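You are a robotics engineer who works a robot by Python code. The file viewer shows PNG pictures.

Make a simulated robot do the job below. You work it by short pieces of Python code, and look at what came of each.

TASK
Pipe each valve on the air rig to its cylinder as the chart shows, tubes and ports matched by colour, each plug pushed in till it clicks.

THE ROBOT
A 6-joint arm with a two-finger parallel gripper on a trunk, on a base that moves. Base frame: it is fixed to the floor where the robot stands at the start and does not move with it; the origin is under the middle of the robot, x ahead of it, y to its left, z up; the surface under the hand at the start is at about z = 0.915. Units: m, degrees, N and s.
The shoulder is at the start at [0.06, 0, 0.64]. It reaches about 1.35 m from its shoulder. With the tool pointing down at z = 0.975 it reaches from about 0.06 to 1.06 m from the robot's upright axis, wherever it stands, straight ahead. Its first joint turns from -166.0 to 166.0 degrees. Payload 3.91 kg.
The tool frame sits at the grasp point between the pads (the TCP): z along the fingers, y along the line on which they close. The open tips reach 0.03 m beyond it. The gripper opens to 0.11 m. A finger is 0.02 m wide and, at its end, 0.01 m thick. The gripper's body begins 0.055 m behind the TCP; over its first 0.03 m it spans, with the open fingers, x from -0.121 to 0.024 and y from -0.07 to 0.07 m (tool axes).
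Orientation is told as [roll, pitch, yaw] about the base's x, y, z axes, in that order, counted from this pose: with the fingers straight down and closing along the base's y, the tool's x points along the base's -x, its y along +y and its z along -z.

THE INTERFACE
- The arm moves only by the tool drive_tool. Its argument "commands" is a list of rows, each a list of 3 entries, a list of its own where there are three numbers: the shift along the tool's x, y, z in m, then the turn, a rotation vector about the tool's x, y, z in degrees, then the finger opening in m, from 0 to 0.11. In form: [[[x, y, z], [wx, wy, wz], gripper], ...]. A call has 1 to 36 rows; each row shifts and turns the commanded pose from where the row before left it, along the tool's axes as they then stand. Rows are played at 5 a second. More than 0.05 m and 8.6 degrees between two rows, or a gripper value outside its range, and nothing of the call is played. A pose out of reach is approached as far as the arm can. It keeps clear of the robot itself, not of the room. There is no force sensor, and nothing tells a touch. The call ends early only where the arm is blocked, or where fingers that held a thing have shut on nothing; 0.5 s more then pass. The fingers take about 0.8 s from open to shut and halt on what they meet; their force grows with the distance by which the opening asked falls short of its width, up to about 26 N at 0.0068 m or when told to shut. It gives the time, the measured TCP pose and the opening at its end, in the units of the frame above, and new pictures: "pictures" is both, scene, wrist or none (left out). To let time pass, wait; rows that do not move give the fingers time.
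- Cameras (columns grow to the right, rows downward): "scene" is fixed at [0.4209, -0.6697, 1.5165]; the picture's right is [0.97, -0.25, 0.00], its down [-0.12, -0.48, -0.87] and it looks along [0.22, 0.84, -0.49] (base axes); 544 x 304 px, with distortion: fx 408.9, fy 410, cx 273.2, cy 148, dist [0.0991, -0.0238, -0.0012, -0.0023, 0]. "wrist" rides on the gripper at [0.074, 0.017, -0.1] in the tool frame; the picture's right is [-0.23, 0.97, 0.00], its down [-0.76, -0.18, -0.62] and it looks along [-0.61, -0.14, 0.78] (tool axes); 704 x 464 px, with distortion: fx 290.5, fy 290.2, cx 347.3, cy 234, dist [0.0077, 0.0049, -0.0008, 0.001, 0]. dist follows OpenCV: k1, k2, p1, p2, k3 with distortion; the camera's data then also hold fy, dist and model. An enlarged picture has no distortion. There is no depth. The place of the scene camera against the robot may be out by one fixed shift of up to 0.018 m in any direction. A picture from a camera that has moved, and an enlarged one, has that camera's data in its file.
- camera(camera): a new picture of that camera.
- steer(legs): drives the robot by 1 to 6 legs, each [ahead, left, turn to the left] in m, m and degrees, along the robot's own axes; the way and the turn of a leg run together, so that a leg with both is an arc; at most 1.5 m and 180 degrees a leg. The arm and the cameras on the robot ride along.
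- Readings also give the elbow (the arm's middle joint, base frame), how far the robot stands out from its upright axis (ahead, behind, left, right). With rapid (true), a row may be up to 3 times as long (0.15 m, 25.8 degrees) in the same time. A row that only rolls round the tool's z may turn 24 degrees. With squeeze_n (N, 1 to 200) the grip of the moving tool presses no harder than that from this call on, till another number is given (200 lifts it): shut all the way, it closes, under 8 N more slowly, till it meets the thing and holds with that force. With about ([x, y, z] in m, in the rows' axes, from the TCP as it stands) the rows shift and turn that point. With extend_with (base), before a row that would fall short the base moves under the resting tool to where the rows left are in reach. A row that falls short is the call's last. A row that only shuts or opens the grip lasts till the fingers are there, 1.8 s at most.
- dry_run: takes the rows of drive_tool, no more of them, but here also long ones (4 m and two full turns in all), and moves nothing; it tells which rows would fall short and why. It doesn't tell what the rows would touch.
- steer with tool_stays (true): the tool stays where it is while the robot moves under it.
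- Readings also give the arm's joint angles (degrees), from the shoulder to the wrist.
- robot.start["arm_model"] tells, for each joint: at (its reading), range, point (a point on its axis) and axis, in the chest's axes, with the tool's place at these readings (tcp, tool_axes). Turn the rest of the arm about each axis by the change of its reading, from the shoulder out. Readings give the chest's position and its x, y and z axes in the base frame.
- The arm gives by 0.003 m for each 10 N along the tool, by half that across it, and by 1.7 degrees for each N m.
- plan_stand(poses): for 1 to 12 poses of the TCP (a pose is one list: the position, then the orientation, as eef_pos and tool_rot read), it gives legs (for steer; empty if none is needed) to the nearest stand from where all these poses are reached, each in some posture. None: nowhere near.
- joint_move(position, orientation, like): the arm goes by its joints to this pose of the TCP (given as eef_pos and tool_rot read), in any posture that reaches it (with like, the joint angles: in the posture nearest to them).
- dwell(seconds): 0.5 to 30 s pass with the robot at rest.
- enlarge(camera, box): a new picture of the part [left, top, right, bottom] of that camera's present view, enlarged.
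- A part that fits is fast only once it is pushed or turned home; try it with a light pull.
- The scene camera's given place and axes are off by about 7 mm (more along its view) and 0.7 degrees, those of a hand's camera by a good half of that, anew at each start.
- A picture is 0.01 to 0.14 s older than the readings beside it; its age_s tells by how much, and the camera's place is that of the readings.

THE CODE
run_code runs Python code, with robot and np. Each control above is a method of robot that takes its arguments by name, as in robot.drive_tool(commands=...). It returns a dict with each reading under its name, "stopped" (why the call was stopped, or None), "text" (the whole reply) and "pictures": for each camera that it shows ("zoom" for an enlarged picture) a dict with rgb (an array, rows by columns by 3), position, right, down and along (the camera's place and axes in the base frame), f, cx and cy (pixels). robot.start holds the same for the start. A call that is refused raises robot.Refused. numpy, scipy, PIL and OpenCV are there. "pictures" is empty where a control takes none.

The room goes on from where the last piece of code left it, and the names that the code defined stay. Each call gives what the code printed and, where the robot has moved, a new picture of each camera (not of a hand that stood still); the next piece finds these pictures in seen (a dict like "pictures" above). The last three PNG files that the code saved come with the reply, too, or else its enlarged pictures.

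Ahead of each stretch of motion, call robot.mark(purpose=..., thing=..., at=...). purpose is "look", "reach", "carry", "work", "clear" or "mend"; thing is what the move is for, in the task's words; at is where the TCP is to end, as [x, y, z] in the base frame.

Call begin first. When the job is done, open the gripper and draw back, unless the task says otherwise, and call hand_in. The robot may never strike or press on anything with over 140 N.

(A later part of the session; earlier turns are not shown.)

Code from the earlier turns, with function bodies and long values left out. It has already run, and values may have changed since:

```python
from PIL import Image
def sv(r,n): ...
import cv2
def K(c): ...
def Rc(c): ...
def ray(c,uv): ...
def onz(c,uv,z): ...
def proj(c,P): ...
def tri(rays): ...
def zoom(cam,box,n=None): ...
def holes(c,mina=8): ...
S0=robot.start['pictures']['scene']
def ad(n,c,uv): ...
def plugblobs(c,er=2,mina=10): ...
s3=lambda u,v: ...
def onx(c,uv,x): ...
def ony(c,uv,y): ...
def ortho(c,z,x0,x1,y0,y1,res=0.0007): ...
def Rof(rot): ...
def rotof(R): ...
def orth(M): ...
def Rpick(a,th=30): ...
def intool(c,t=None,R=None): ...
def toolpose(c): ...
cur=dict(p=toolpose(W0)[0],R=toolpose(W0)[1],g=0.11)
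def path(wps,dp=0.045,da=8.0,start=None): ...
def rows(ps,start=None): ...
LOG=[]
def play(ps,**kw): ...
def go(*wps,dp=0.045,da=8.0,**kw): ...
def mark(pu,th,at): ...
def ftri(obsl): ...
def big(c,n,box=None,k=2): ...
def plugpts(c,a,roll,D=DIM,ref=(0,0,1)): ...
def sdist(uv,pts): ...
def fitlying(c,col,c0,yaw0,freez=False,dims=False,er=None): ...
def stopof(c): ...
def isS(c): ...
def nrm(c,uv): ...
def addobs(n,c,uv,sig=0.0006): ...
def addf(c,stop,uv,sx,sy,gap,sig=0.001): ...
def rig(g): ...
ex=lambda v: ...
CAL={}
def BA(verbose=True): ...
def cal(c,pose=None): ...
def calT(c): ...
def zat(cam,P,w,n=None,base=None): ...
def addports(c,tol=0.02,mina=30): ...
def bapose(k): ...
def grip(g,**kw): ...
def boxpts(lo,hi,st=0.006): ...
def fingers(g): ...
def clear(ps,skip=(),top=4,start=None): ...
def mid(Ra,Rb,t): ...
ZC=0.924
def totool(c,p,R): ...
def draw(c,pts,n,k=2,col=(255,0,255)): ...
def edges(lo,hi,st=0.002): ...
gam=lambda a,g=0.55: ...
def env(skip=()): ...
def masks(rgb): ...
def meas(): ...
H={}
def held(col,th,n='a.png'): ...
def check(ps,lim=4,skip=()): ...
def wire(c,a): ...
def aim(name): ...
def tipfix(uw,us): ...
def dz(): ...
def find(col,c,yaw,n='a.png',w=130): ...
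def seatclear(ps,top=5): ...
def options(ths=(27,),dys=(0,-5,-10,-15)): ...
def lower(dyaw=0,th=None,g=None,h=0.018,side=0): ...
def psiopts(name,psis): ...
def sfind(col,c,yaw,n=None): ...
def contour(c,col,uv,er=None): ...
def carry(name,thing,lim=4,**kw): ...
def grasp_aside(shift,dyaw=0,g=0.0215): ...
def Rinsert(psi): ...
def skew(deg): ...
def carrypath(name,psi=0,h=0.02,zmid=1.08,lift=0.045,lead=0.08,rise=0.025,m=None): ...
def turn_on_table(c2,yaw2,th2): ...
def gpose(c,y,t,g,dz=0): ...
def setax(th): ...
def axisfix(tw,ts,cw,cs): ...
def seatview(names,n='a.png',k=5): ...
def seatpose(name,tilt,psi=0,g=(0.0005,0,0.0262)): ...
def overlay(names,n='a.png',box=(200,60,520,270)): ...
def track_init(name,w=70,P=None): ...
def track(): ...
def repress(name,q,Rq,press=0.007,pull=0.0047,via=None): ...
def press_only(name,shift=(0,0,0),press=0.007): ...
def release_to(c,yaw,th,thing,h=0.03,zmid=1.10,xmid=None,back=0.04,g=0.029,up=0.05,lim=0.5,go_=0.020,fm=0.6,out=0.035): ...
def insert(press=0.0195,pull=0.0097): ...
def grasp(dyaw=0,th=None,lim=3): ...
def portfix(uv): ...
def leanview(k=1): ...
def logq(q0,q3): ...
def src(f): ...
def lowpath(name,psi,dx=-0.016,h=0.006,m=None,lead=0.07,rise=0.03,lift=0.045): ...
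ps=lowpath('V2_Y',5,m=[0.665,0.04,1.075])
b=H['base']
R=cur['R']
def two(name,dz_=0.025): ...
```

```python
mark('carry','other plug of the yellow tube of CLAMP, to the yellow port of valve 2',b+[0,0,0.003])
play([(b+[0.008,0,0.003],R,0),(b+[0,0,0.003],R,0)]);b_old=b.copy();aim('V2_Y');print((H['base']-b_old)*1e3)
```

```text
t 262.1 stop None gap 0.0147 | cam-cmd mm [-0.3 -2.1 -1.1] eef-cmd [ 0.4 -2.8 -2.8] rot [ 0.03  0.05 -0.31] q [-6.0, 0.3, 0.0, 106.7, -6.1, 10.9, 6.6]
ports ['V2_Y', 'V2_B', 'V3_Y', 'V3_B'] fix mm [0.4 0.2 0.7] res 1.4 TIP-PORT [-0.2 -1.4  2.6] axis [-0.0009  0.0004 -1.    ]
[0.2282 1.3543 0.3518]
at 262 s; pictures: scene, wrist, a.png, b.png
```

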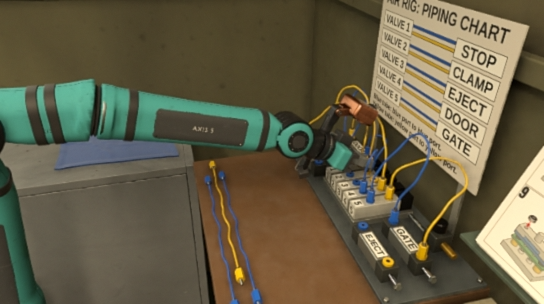

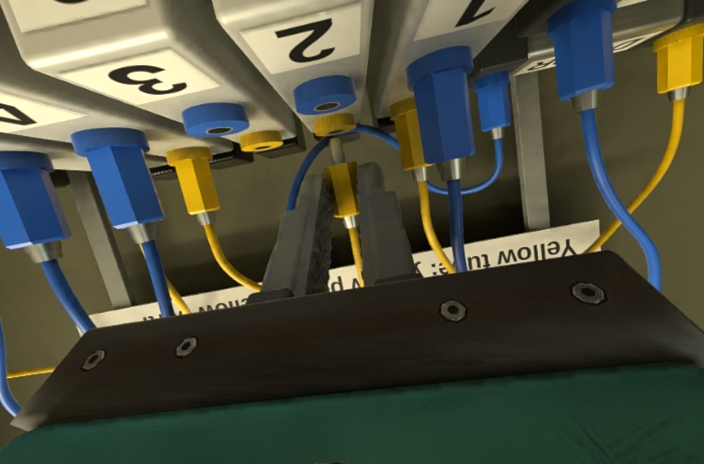

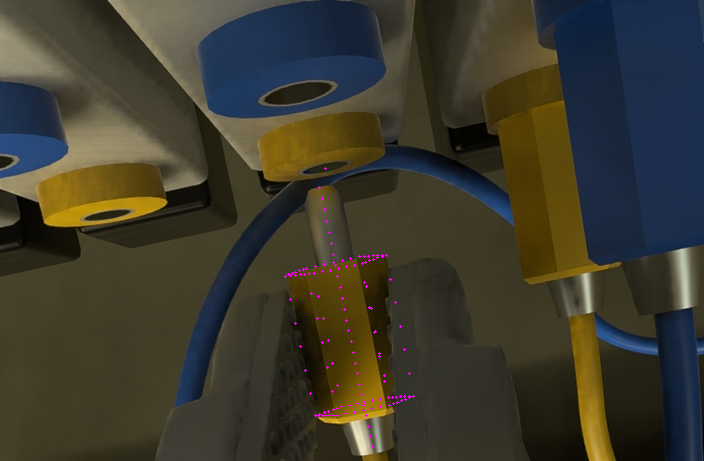

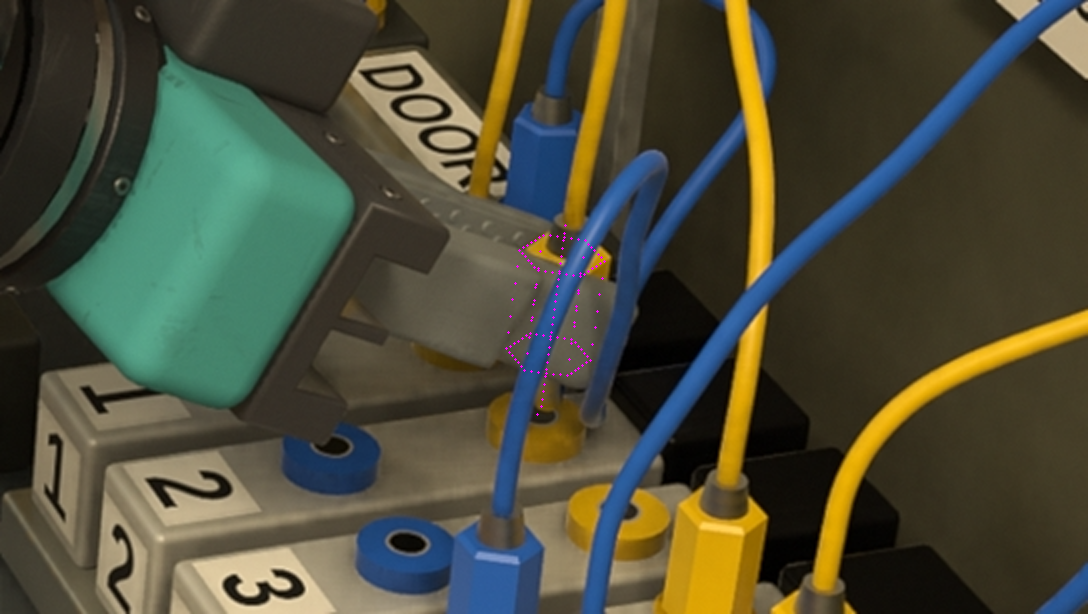

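```python
tipfix((322,186),(545,414));insert()
```

```text
tip-port [ 0.7 -1.4  1.7] [0.0009, 0.0009]
t 262.9 stop None gap 0.0147 | cam-cmd mm [ 1.4 -2.6 -0.1] eef-cmd [-0.5 -3.6 -1.8] rot [-0.02 -0.05 -0.32] q [-6.1, 0.4, 0.0, 107.3, -7.5, 10.1, 8.1]
t 263.9 stop None gap 0.0147 | cam-cmd mm [-0.1 -0.6  3.5] eef-cmd [-1.2 -2.1  2.6] rot [ 0.05 -0.68 -0.31] q [-6.1, 0.6, 0.0, 108.4, -9.3, 8.1, 9.9]
t 264.5 stop None gap 0.0147 | cam-cmd mm [ 0.2 -2.6 -5.4] eef-cmd [ 0.9 -2.2 -6.1] rot [-0.02  0.33 -0.41] q [-6.2, 0.6, 0.0, 107.9, -8.1, 9.9, 8.6]
give mm: entry 1.0 press 5.0 pull -3.8; depth pressed 14.5 pulled 13.5 plug moved (array([ 0.57, -0.  ,  0.23]), 0.98)
at 264 s; pictures: scene, wrist, a.png, b.png
```

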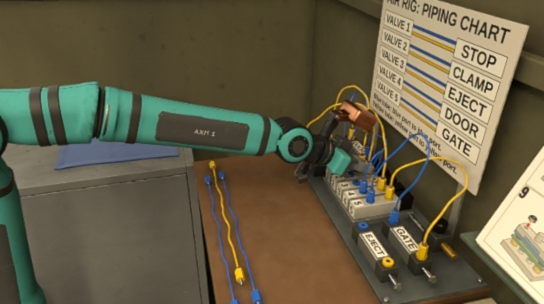

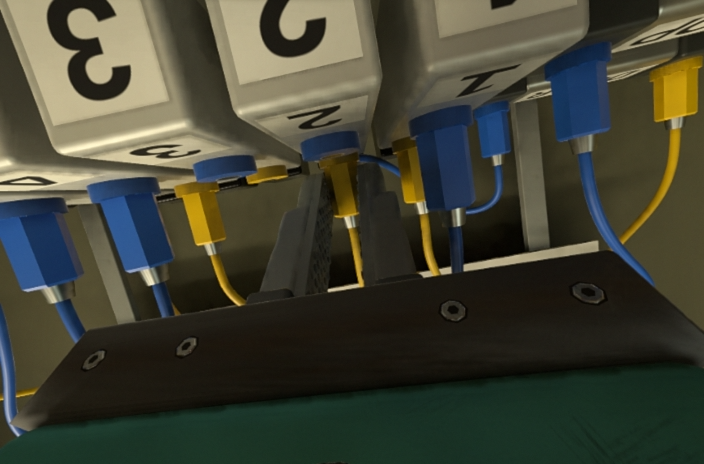

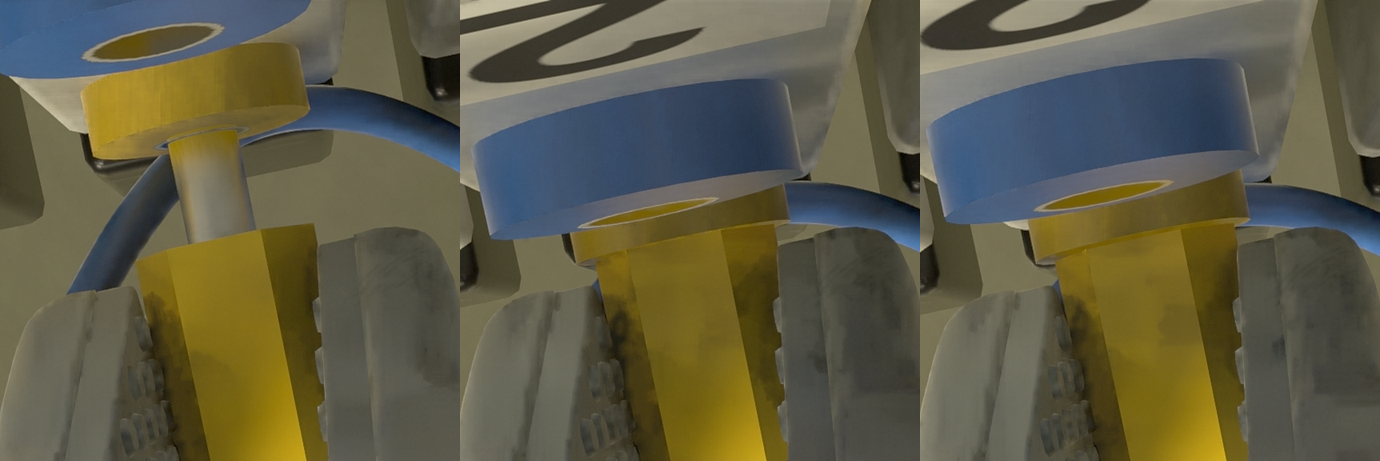

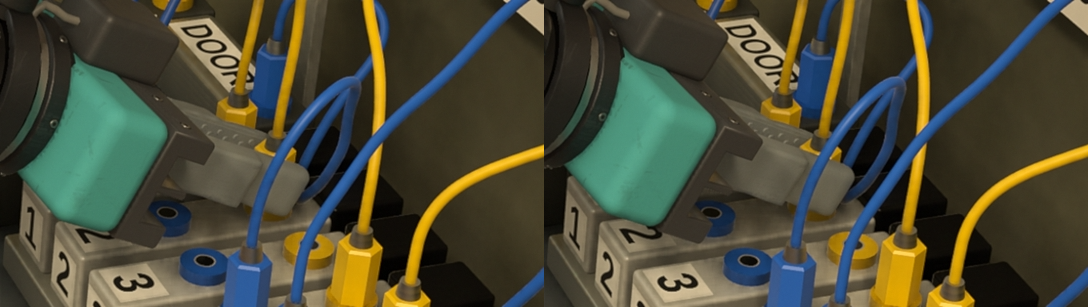

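```python
H['neutral']=H['base']-[0,0,0.0143]
cL,yL=sfind('B',(0.517,0.24),90);cR,yR=sfind('B',(0.520,-0.168),-90)
zL=zat('scene',cL+[-0.015,0,0],70);Image.fromarray(cv2.resize(gam(zL['rgb'],.8),None,fx=2,fy=2,interpolation=cv2.INTER_CUBIC)).save('a.png')
zR=zat('scene',cR+[-0.015,0.02,0],90);Image.fromarray(cv2.resize(gam(zR['rgb'],.8),None,fx=2,fy=2,interpolation=cv2.INTER_CUBIC)).save('b.png')
def tubepts(z,col,zz=0.919,step=6):
    a=z['rgb'].astype(int);m=((a[...,0]>140)&(a[...,1]>105)&(a[...,2]<45)) if col=='Y' else ((a[...,2]>a[...,0]+30))
    out=[]
    for v in range(0,m.shape[0],step):
        u=np.nonzero(m[v])[0]
        if len(u)>2:
            for seg in np.split(u,np.nonzero(np.diff(u)>2)[0]+1):
                if len(seg)>2: out.append(onz(cal(z),(seg.mean(),v),zz))
    return np.array(out)
T=tubepts(zL,'Y');print(np.round((T-cL)[abs(T[:,1]-cL[1])<0.03][:,:2]*1e3,1))
```

```text
scene [0.5183 0.2321 0.924 ] 91.4 1.01
scene [ 0.5202 -0.1684  0.924 ] -90.0 1.0
[[-17.   29.4]
 [-17.   25.5]
 [-17.   21.7]
 [-17.2  17.9]
 [-17.2  14.1]
 [-17.3  10.4]
 [-17.5   6.7]
 [-17.7   3. ]
 [-18.   -0.7]
 [-18.3  -4.3]
 [-18.5  -7.9]
 [-18.7 -11.5]
 [-19.  -15. ]
 [-19.3 -18.6]
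 [-19.5 -22.1]
 [-19.5 -25.7]
 [-19.6 -29.2]]
at 264 s; pictures: a.png, b.png
```

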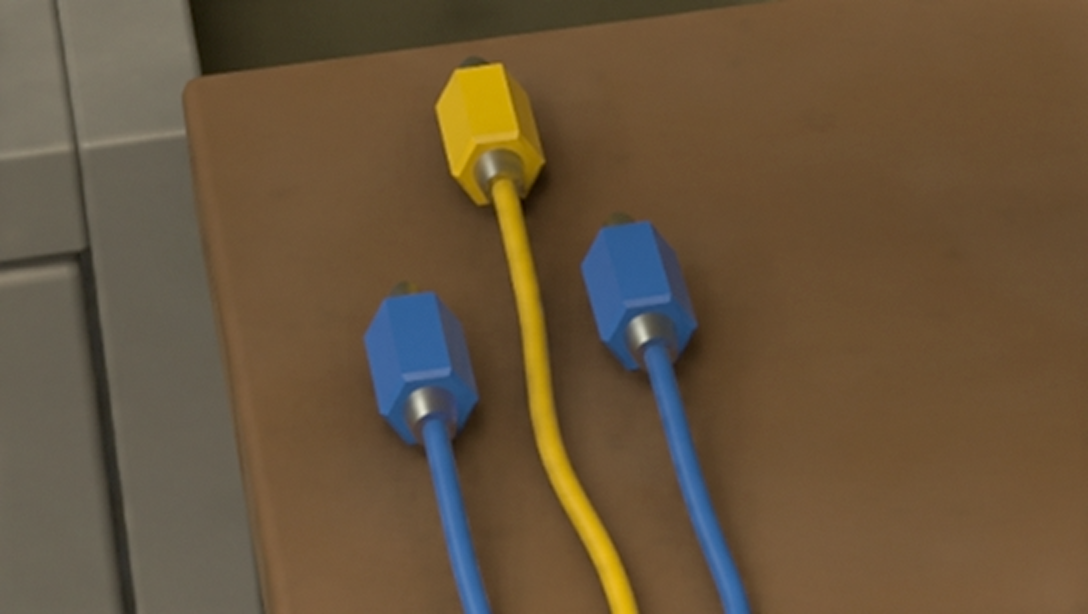

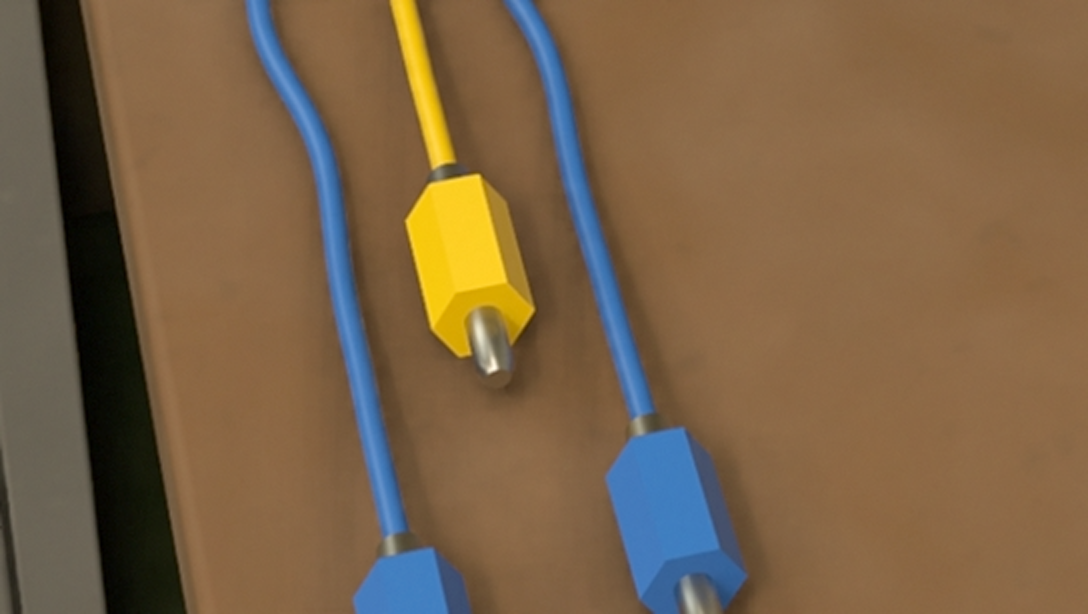

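```python
H.update(c=cR,yaw=np.radians(yR));options((27,),(0,))
release_to(cR,yR,27,'plug of the blue tube for valve 2',h=0.03,zmid=1.07,back=0.07,up=0.035,out=0.05)
find('B',cR,yR);seatview(['V2_Y','V1_Y','V1_B','CLAMP_Y'],'c.png',4)
```

```text
27 0 [(('fing', 'table'), 0.7, 0), (('box', 'table'), 13.4, 0), (('body', 'table'), 64.8, 0), (('wrist', 'table'), 108.0, 0)]
17 [(('fing', 'plugV1_B'), 3.1, 0), (('fing', 'plugV1_Y'), 7.4, 0), (('fing', 'neckV1_B'), 7.9, 0), (('fing', 'neckV1_Y'), 13.0, 0)] every row is in reach
t 265.3 stop None gap 0.0197 | cam-cmd mm [-1.1 -0.8 -1.2] eef-cmd [-0.2 -1.8 -0.8] rot [ 0.22 -0.09 -0.26] q [-6.2, 0.5, 0.0, 108.2, -8.1, 9.2, 9.0]
t 269.4 stop None gap 0.0296 | cam-cmd mm [-1.7 -0.8 -2.4] eef-cmd [-3.1  0.7 -1.7] rot [ 0.06  0.39 -0.43] q [7.9, -12.6, 0.0, 114.6, -27.5, 76.1, -91.1]
plug [ 0.52   -0.1696  0.924 ] yaw -89.6 res 1.13 free z [ 0.5202 -0.1696  0.9223] 0.55
V2_Y px/mm 12.935238044667091
V1_Y px/mm 12.524061763438011
V1_B px/mm 12.655137454406033
CLAMP_Y px/mm 11.463887767694173
at 269 s; pictures: scene, wrist, a.png, c.png
```

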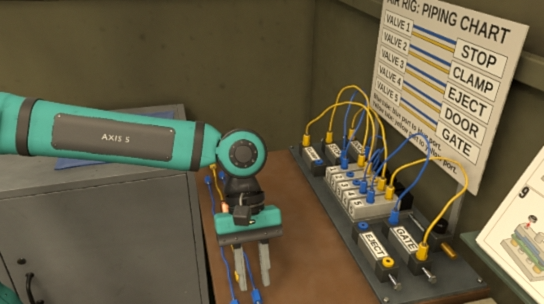

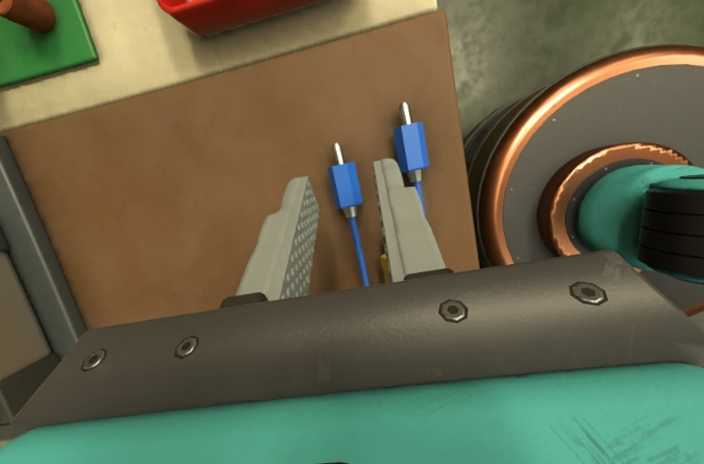

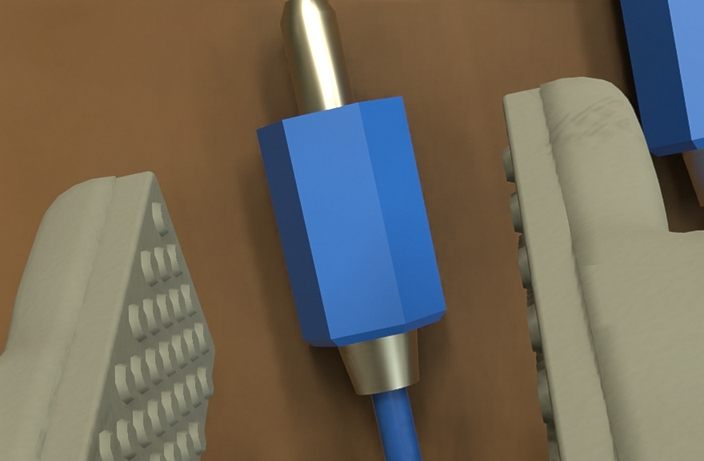

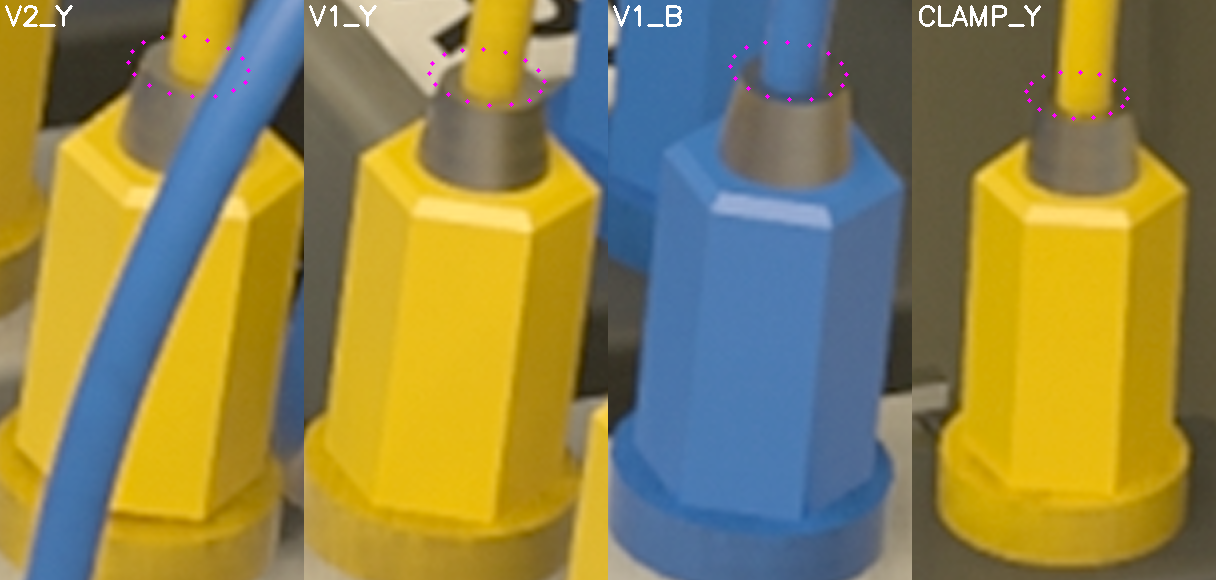

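```python
def basev(names,n='a.png',k=6,reps=4):
    out=[]
    for nm in names:
        P=CAL['P'][nm];zs=[zat('scene',P+[0,0,0.006],60) for _ in range(reps)];c=cal(zs[0]);u,v=proj(c,P)[0].astype(int)
        a=np.mean([z['rgb'] for z in zs],0).astype(np.uint8)[v-40:v+40,u-38:u+38]
        im=cv2.resize(a,None,fx=k,fy=k,interpolation=cv2.INTER_CUBIC);cv2.putText(im,nm,(5,25),0,0.9,(255,255,255),2);out.append(im)
    h=(len(out)+1)//2
    if len(out)%2: out.append(out[0]*0)
    Image.fromarray(np.concatenate([np.concatenate(out[:h],1),np.concatenate(out[h:],1)],0)).save(n)
basev(['V2_Y','V1_Y','V4_Y','V5_Y','V4_B','V5_B'])
c=LOG[-2]['cam'];Image.fromarray(cv2.resize(gam(c['rgb'],.6)[110:230,280:440],None,fx=7,fy=7,interpolation=cv2.INTER_CUBIC)).save('b.png')
```

```text
at 269 s; pictures: a.png, b.png
```

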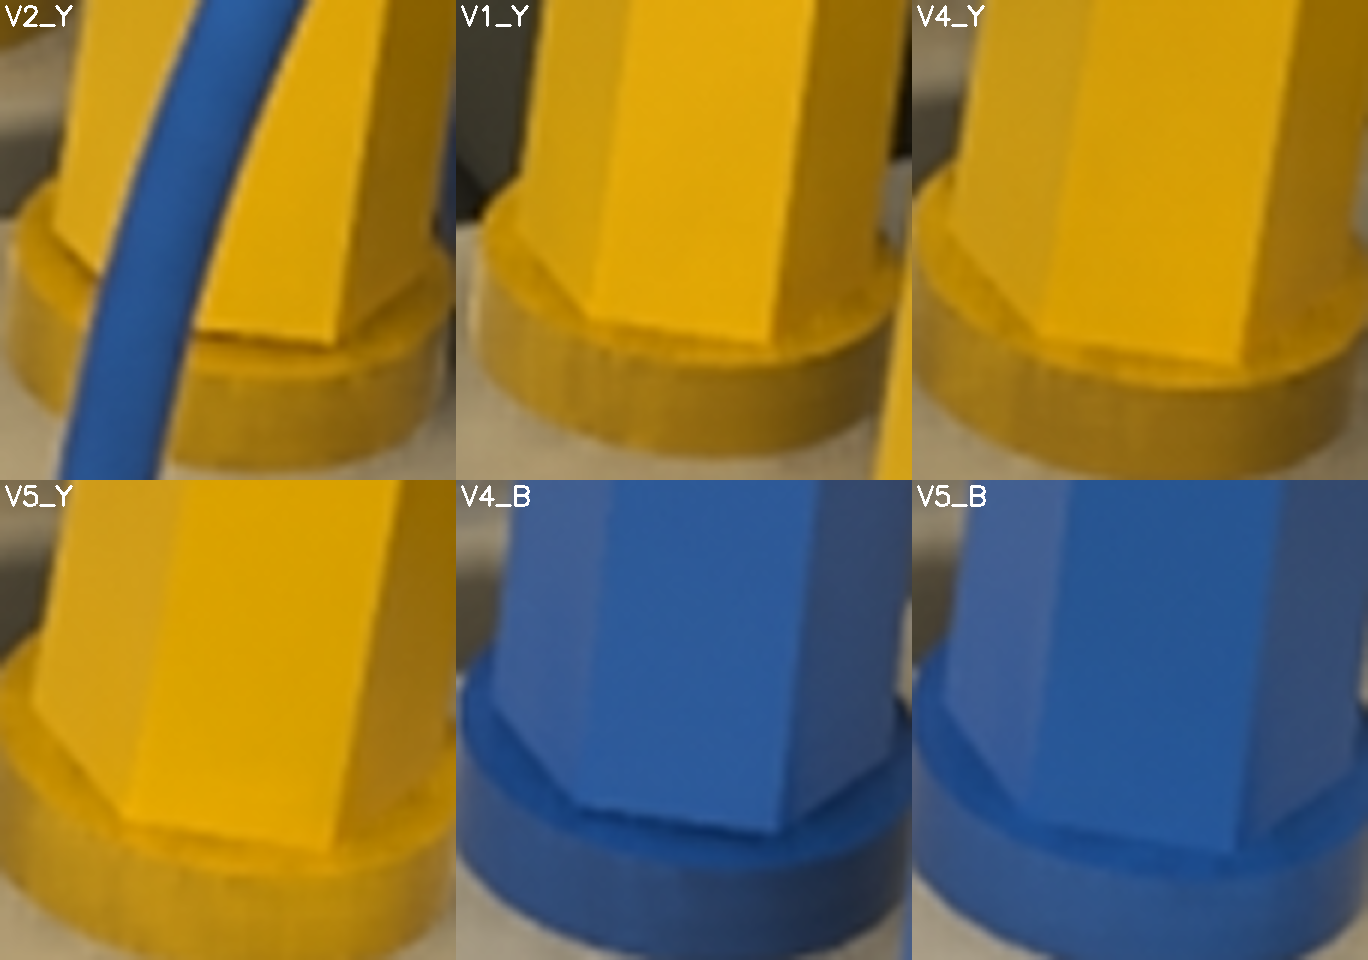

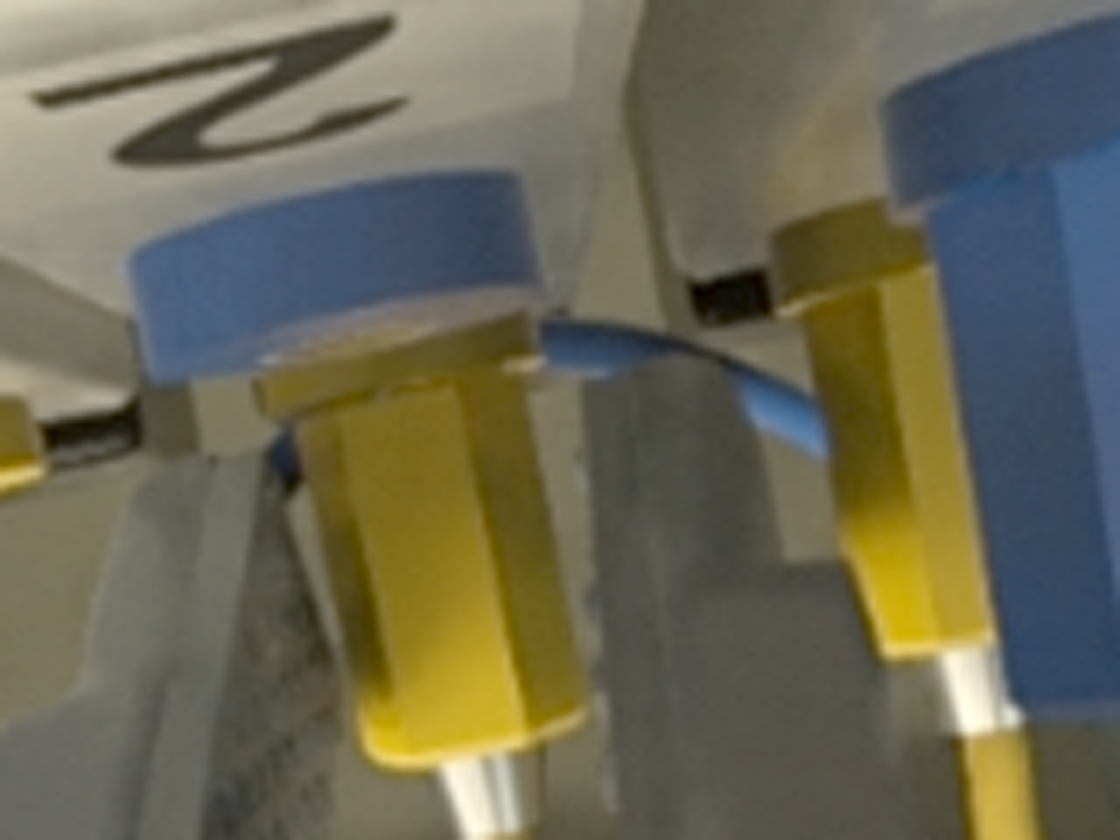

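```python
def insert(press=0.0195,lift=0.0033):
    b=H['base'];R=cur['R'];name=H['name'];z0=dz();top=(cur['p']-b)[2]
    mark('work','push the plug into port '+name+' till it clicks',b-[0,0,0.012])
    play([(b+[0,0,h],R,0) for h in(0.010,0.003,-0.001,-0.005) if h<top-0.002]);d1=dz()-z0
    im=[zoom('wrist',[280,120,410,205])['rgb']]
    if d1>0.0035:
        Image.fromarray(gam(im[0],.7)).save('a.png');raise RuntimeError('stem not in: %.4f'%d1)
    play([(b+[0,0,h],R,0) for h in(-0.010,-0.015,-press,-press)]);d2=dz()-z0;im.append(zoom('wrist',[280,120,410,205])['rgb']);s1=zat('scene',CAL['P'][name]+[0,0,0.02],90)['rgb']
    track_init(name,P=CAL['P'][name]+[0,0,0.027]);dep=float(np.clip(press-d2,0.0125,0.015));pull=dep-lift
    mark('work','light pull on the plug in port '+name,b-[0,0,pull])
    play([(b+[0,0,h],R,0) for h in(-dep+0.001,-pull)]);d3=dz()-z0;im.append(zoom('wrist',[280,120,410,205])['rgb']);s2=zat('scene',CAL['P'][name]+[0,0,0.02],90)['rgb']
    print('give mm: entry %.1f press %.1f pull %.1f; depth pressed %.1f pulled %.1f'%(d1*1e3,d2*1e3,d3*1e3,(press-d2)*1e3,(pull-d3)*1e3),'plug moved',track())
    Image.fromarray(gam(np.concatenate([i[:,100:560] for i in im],1),.7)).save('a.png');Image.fromarray(np.concatenate([s1,s2],1)).save('b.png')
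    H['neutral']=b-[0,0,dep+0.0004]
H['c'][2]=np.clip((ZC+H['zfree'])/2,0.9235,0.924);grasp()
psiopts('V2_B',(-10,-5,0,5,10))
```

```text
[(('fing', 'table'), 0.2, 0), (('box', 'table'), 12.9, 0), (('body', 'table'), 64.3, 0), (('wrist', 'table'), 107.5, 0)]
t 270.5 stop None gap 0.0296 | cam-cmd mm [-2.6  0.4 -2.3] eef-cmd [-2.6  0.2 -2.4] rot [ 0.02  0.3  -0.47] q [7.9, -11.9, 0.0, 117.1, -27.9, 73.1, -90.1]
plug [ 0.5195 -0.1693  0.924 ] yaw -89.8 res 1.32 free z [ 0.5197 -0.1693  0.9226] 0.58
before closing [0.001 0.    0.026] -0.17731288456332095
t 271.0 stop None gap 0.0148 | cam-cmd mm [-2.7  0.4 -2.5] eef-cmd [-2.5  0.3 -2.6] rot [ 0.03  0.36 -0.47] q [7.9, -11.9, 0.0, 117.1, -27.9, 73.1, -90.1]
in hand [ 1.1  0.1 25.8] yaw err 0.0 res 2.05
-10 [(('fing', 'portV1_B'), 4.4, 0), (('fing', 'valves'), 4.8, 0), (('fing', 'portV3_B'), 4.9, 0), (('fing', 'neckV1_B'), 8.1, 0)]
-5 [(('fing', 'portV3_B'), 4.5, 0), (('fing', 'plugV1_B'), 4.7, 0), (('fing', 'valves'), 4.8, 0), (('fing', 'neckV1_B'), 10.1, 0)]
0 [(('fing', 'portV1_B'), 4.5, 0), (('fing', 'valves'), 4.8, 0), (('fing', 'plugV1_B'), 5.5, 0), (('fing', 'neckV1_B'), 10.5, 0)]
5 [(('fing', 'portV1_B'), 4.7, 0), (('fing', 'valves'), 4.8, 0), (('fing', 'plugV1_B'), 4.9, 0), (('fing', 'neckV1_B'), 10.1, 0)]
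10 [(('fing', 'plugV1_B'), 4.6, 0), (('fing', 'valves'), 4.8, 0), (('fing', 'portV1_B'), 5.1, 0), (('fing', 'neckV1_B'), 9.6, 0)]
at 271 s; pictures: scene, wrist, a.png, c.png
```

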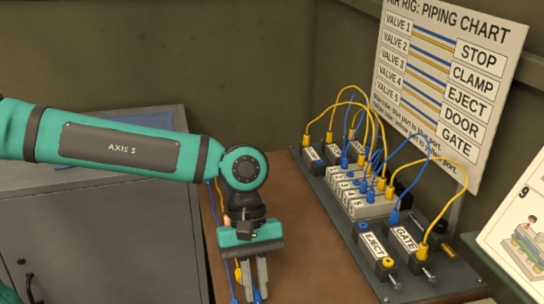

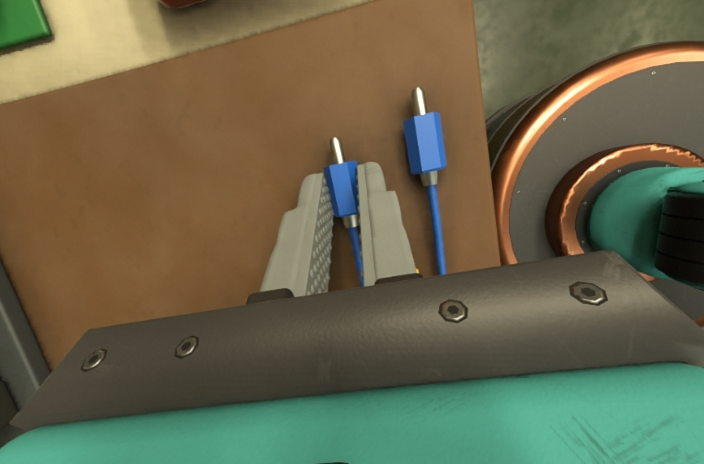

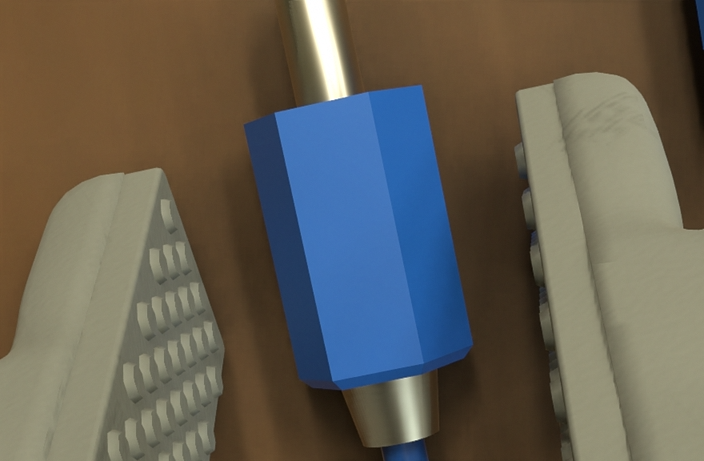

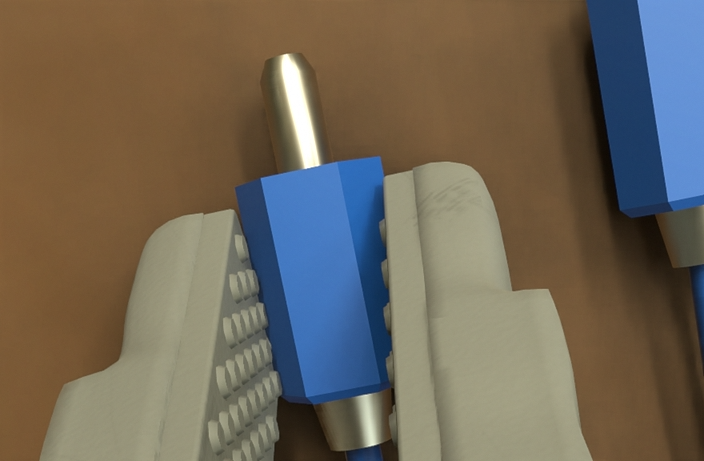

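```python
carry('V2_B','plug of the blue tube, to the blue port of valve 2',psi=0,m=[0.645,-0.10,1.07],lead=0.06,rise=0.02)
```

```text
19 [(('fing', 'plugV1_B'), 13.3, 18), (('fing', 'neckV1_B'), 14.5, 18), (('fing', 'table'), 23.5, 0), (('fing', 'portV2_B'), 34.3, 18)] every row is in reach
seated [(('fing', 'portV2_B'), 3.3, 0), (('fing', 'portV3_B'), 4.8, 0), (('fing', 'portV1_B'), 5.0, 0), (('fing', 'plugV1_B'), 5.5, 0), (('fing', 'valves'), 6.8, 0)]
t 275.4 stop None gap 0.0137 | cam-cmd mm [-1.1 -1.6 -0.9] eef-cmd [-0.9 -2.7 -1.4] rot [-0.01  0.26 -0.22] q [-8.3, -4.2, 0.0, 109.9, -33.7, 13.8, 36.8]
ports ['V2_B', 'V3_B', 'V3_Y'] fix mm [0.3 0.2 0.6] res 1.1 TIP-PORT [-0.9 -2.1 19.3] axis [-0.0041 -0.     -1.    ]
at 275 s; pictures: scene, wrist, a.png, b.png, c.png
```

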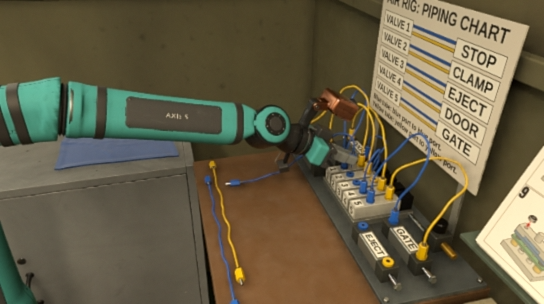

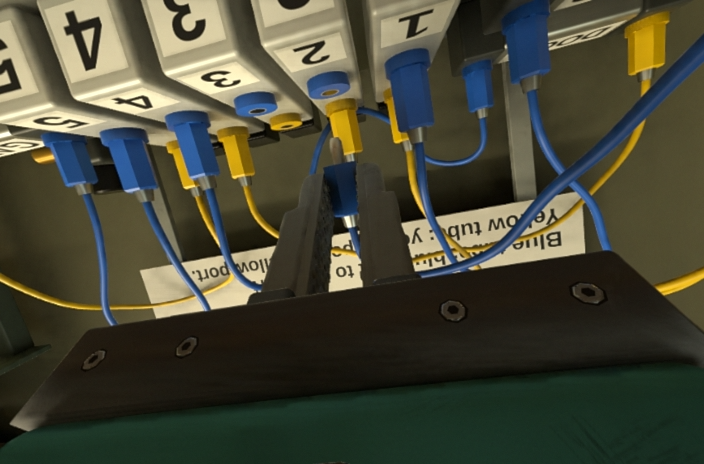

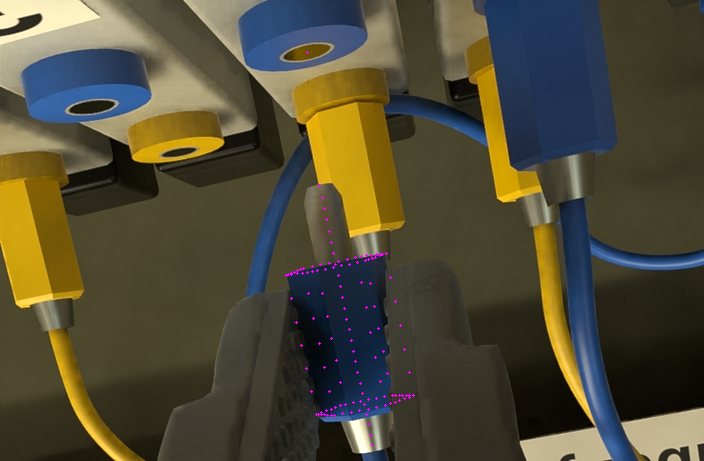

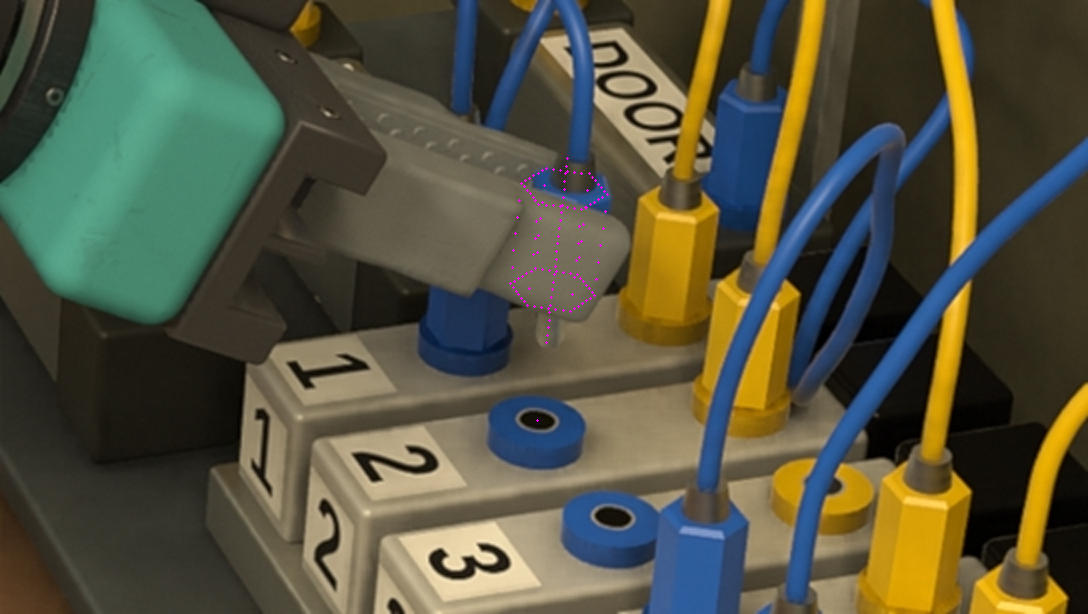

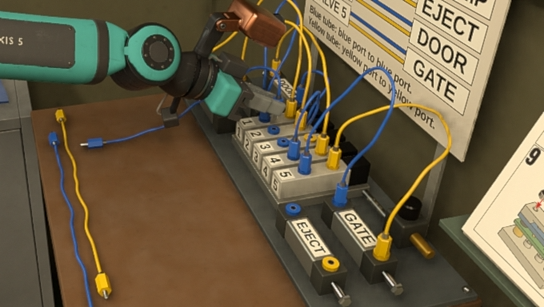

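```python
tipfix((320,184),(548,345));t,a=axisfix((320,184),(548,345),(374,450),(578,160));print(a)
```

```text
tip-port [-0.4 -2.1 18.9] [0.0002, 0.0002]
len 0.0422061365740632 lean deg [-1.968  0.721] [0.0002, 0.0002] [0.0008, 0.0008]
[-0.0343  0.0126 -0.9993]
at 275 s; pictures: none, as the robot has not moved
```

```python
H['base']=H['base']+[-0.0003,0.0003,0];insert()
```

```text
t 276.6 stop None gap 0.0138 | cam-cmd mm [-0.2 -2.  -0.3] eef-cmd [-1.  -2.6 -0. ] rot [ 0.39  0.21 -0.3 ] q [-8.4, -3.6, 0.0, 111.9, -40.7, 11.6, 44.4]
t 277.7 stop None gap 0.0137 | cam-cmd mm [-0.9 -2.1  5.4] eef-cmd [-2.  -2.5  6.6] rot [ 0.42 -0.68 -0.23] q [-8.4, -3.4, 0.0, 113.0, -48.1, 10.0, 51.8]
t 278.5 stop None gap 0.0134 | cam-cmd mm [-0.9 -1.  -4.2] eef-cmd [-0.6 -2.2 -5.1] rot [ 0.37  0.67 -0.33] q [-8.5, -3.4, 0.0, 112.4, -42.0, 11.5, 45.8]
give mm: entry 1.0 press 7.2 pull -3.5; depth pressed 12.3 pulled 12.7 plug moved (array([ 0.55, -0.  ,  0.15]), 0.98)
at 279 s; pictures: scene, wrist, a.png, b.png
```

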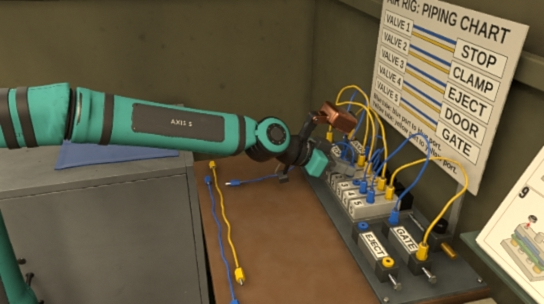

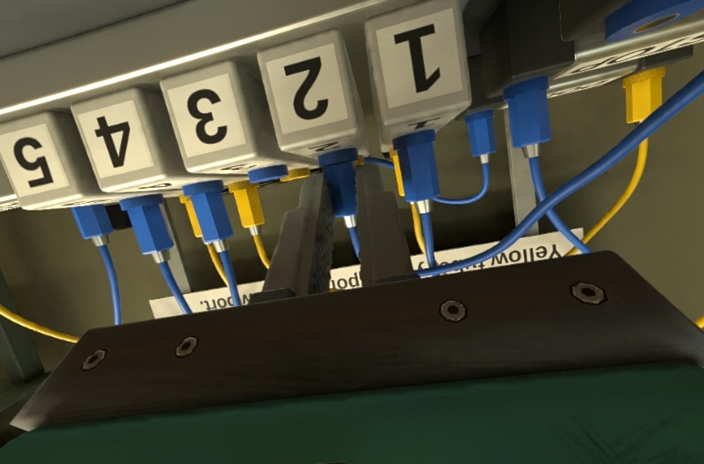

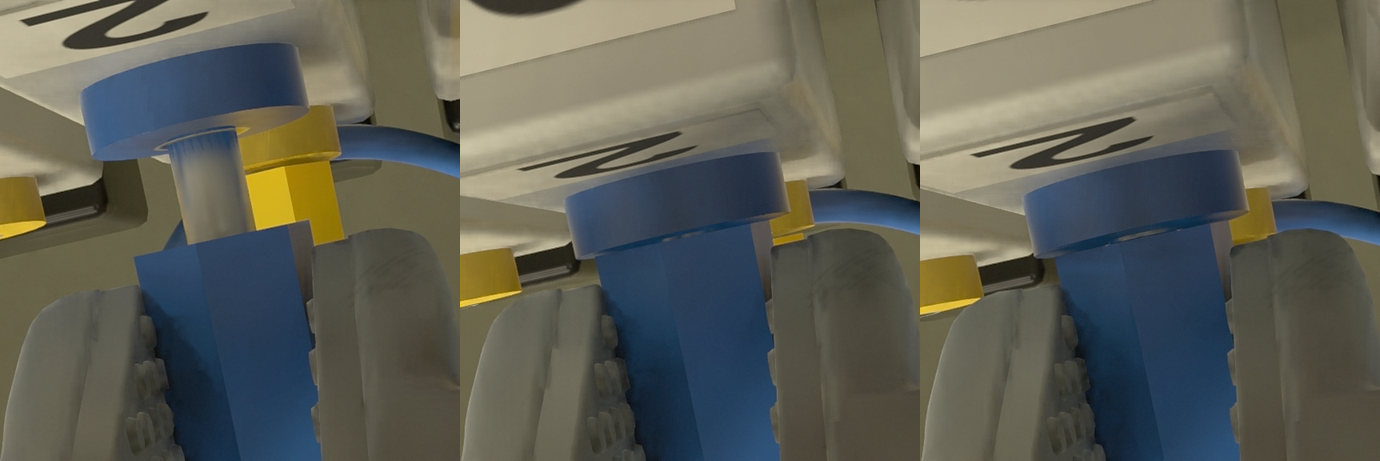

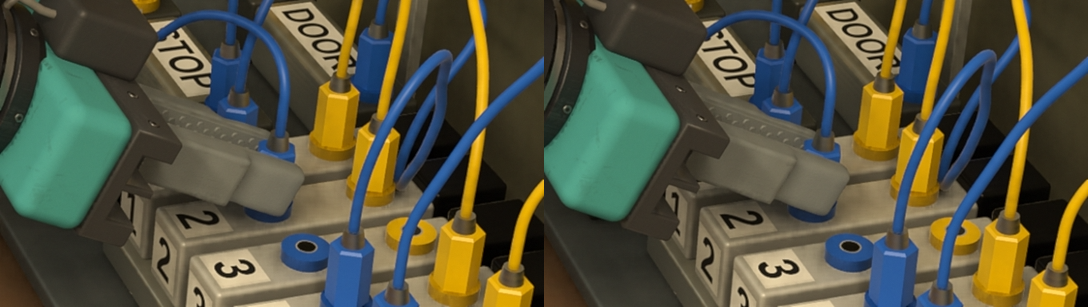

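```python
b=H['base'];R=cur['R'];mark('work','press the plug in port V2_B home',b-[0,0,0.013])
play([(b-[0,0,h],R,0) for h in(0.016,0.021,0.021)]);print(track());i1=zoom('wrist',[280,120,410,205])['rgb']
pn=b-[0,0,0.0138];H['neutral']=pn;mark('clear','plug in port V2_B',pn);play([(pn,R,0),(pn,R,0.021)]);print(track());i2=zoom('wrist',[280,120,410,205])['rgb']
Image.fromarray(gam(np.concatenate([i1,i2],1),.6)).save('a.png');zoom('scene',[205,70,425,230],'b.png')
c2,y2=sfind('B',onz(cal(S0),(233,183),ZC),175,'c.png')
```

```text
t 279.5 stop None gap 0.0134 | cam-cmd mm [-1.5 -1.7  7.2] eef-cmd [-2.5 -3.3  5.2] rot [ 0.49 -0.88 -0.14] q [-8.4, -3.4, 0.0, 113.1, -49.6, 9.9, 53.4]
(array([-0.19, -0.  , -0.02]), 0.99)
t 280.6 stop None gap 0.021 | cam-cmd mm [-0.7 -0.8 -2.1] eef-cmd [ 0.1 -1.7 -2.5] rot [ 0.12  0.15 -0.51] q [-8.6, -3.3, 0.0, 112.8, -46.3, 11.2, 50.1]
(array([-0.44, -0.  ,  0.38]), 0.97)
scene [0.5441 0.191  0.924 ] 175.2 0.3
at 281 s; pictures: scene, wrist, a.png, b.png, c.png
```

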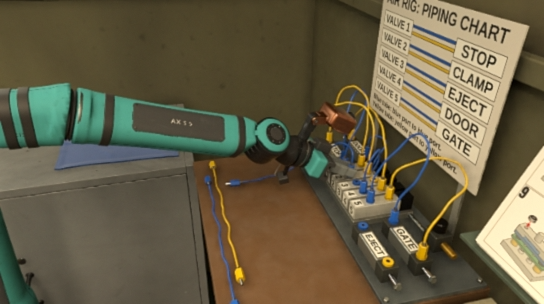

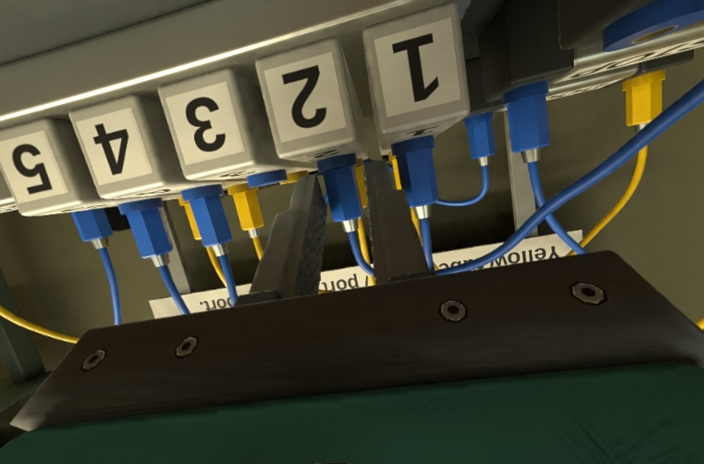

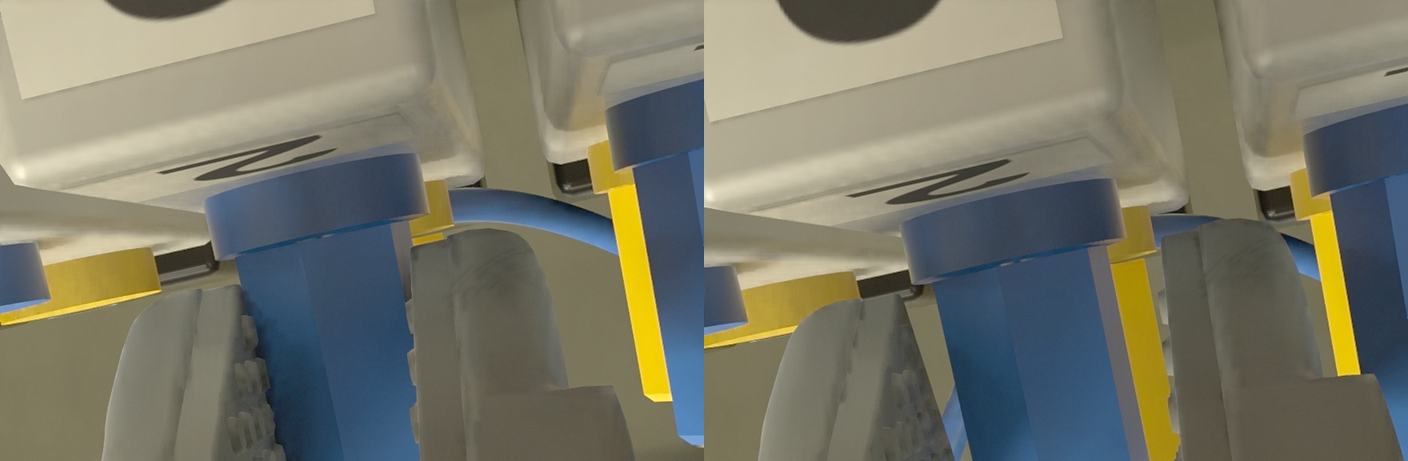

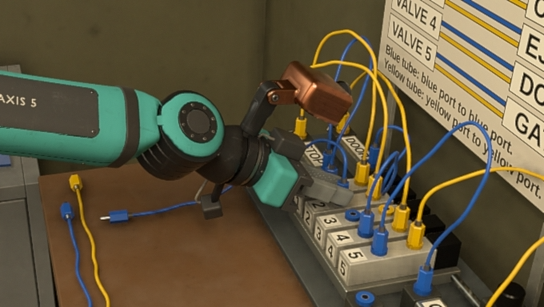

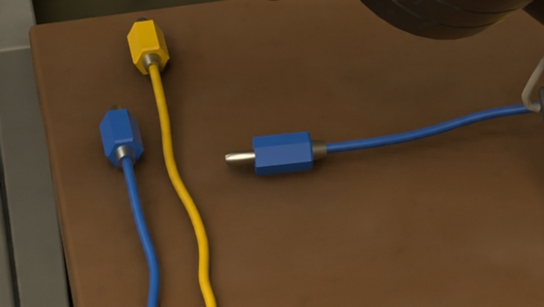

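```python
def seams(names,n='a.png',w=70):
    out=[]
    for nm in names:
        z=zat('wrist',CAL['P'][nm],w);im=gam(z['rgb'],.6)[:,120:584].copy();cv2.putText(im,nm,(5,25),0,0.9,(255,255,255),2);out.append(cv2.resize(im,(464,464)))
        c=cal(z);print(nm,'px/mm',round(float(np.linalg.norm(proj(c,CAL['P'][nm])-proj(c,CAL['P'][nm]+[0,0,0.001]))),1))
    while len(out)%3: out.append(out[0]*0)
    Image.fromarray(np.concatenate([np.concatenate(out[i:i+3],1) for i in range(0,len(out),3)],0)).save(n)
seams(['V2_B','V2_Y','V1_B','V4_B','STOP_B','DOOR_Y'])
H.update(c=c2,yaw=np.radians(y2));options((27,22),(0,))
```

```text
V2_B px/mm 21.8
V2_Y px/mm 16.6
V1_B px/mm 22.7
V4_B px/mm 20.3
STOP_B px/mm 21.2
DOOR_Y px/mm 15.4
27 0 [(('fing', 'table'), 0.7, 0), (('box', 'table'), 13.4, 0), (('box', 'plate'), 37.9, 0), (('box', 'CLAMP'), 41.3, 0)]
22 0 [(('fing', 'table'), 1.5, 0), (('box', 'table'), 26.0, 0), (('box', 'plate'), 42.6, 0), (('box', 'CLAMP'), 52.2, 0)]
at 281 s; pictures: a.png
```

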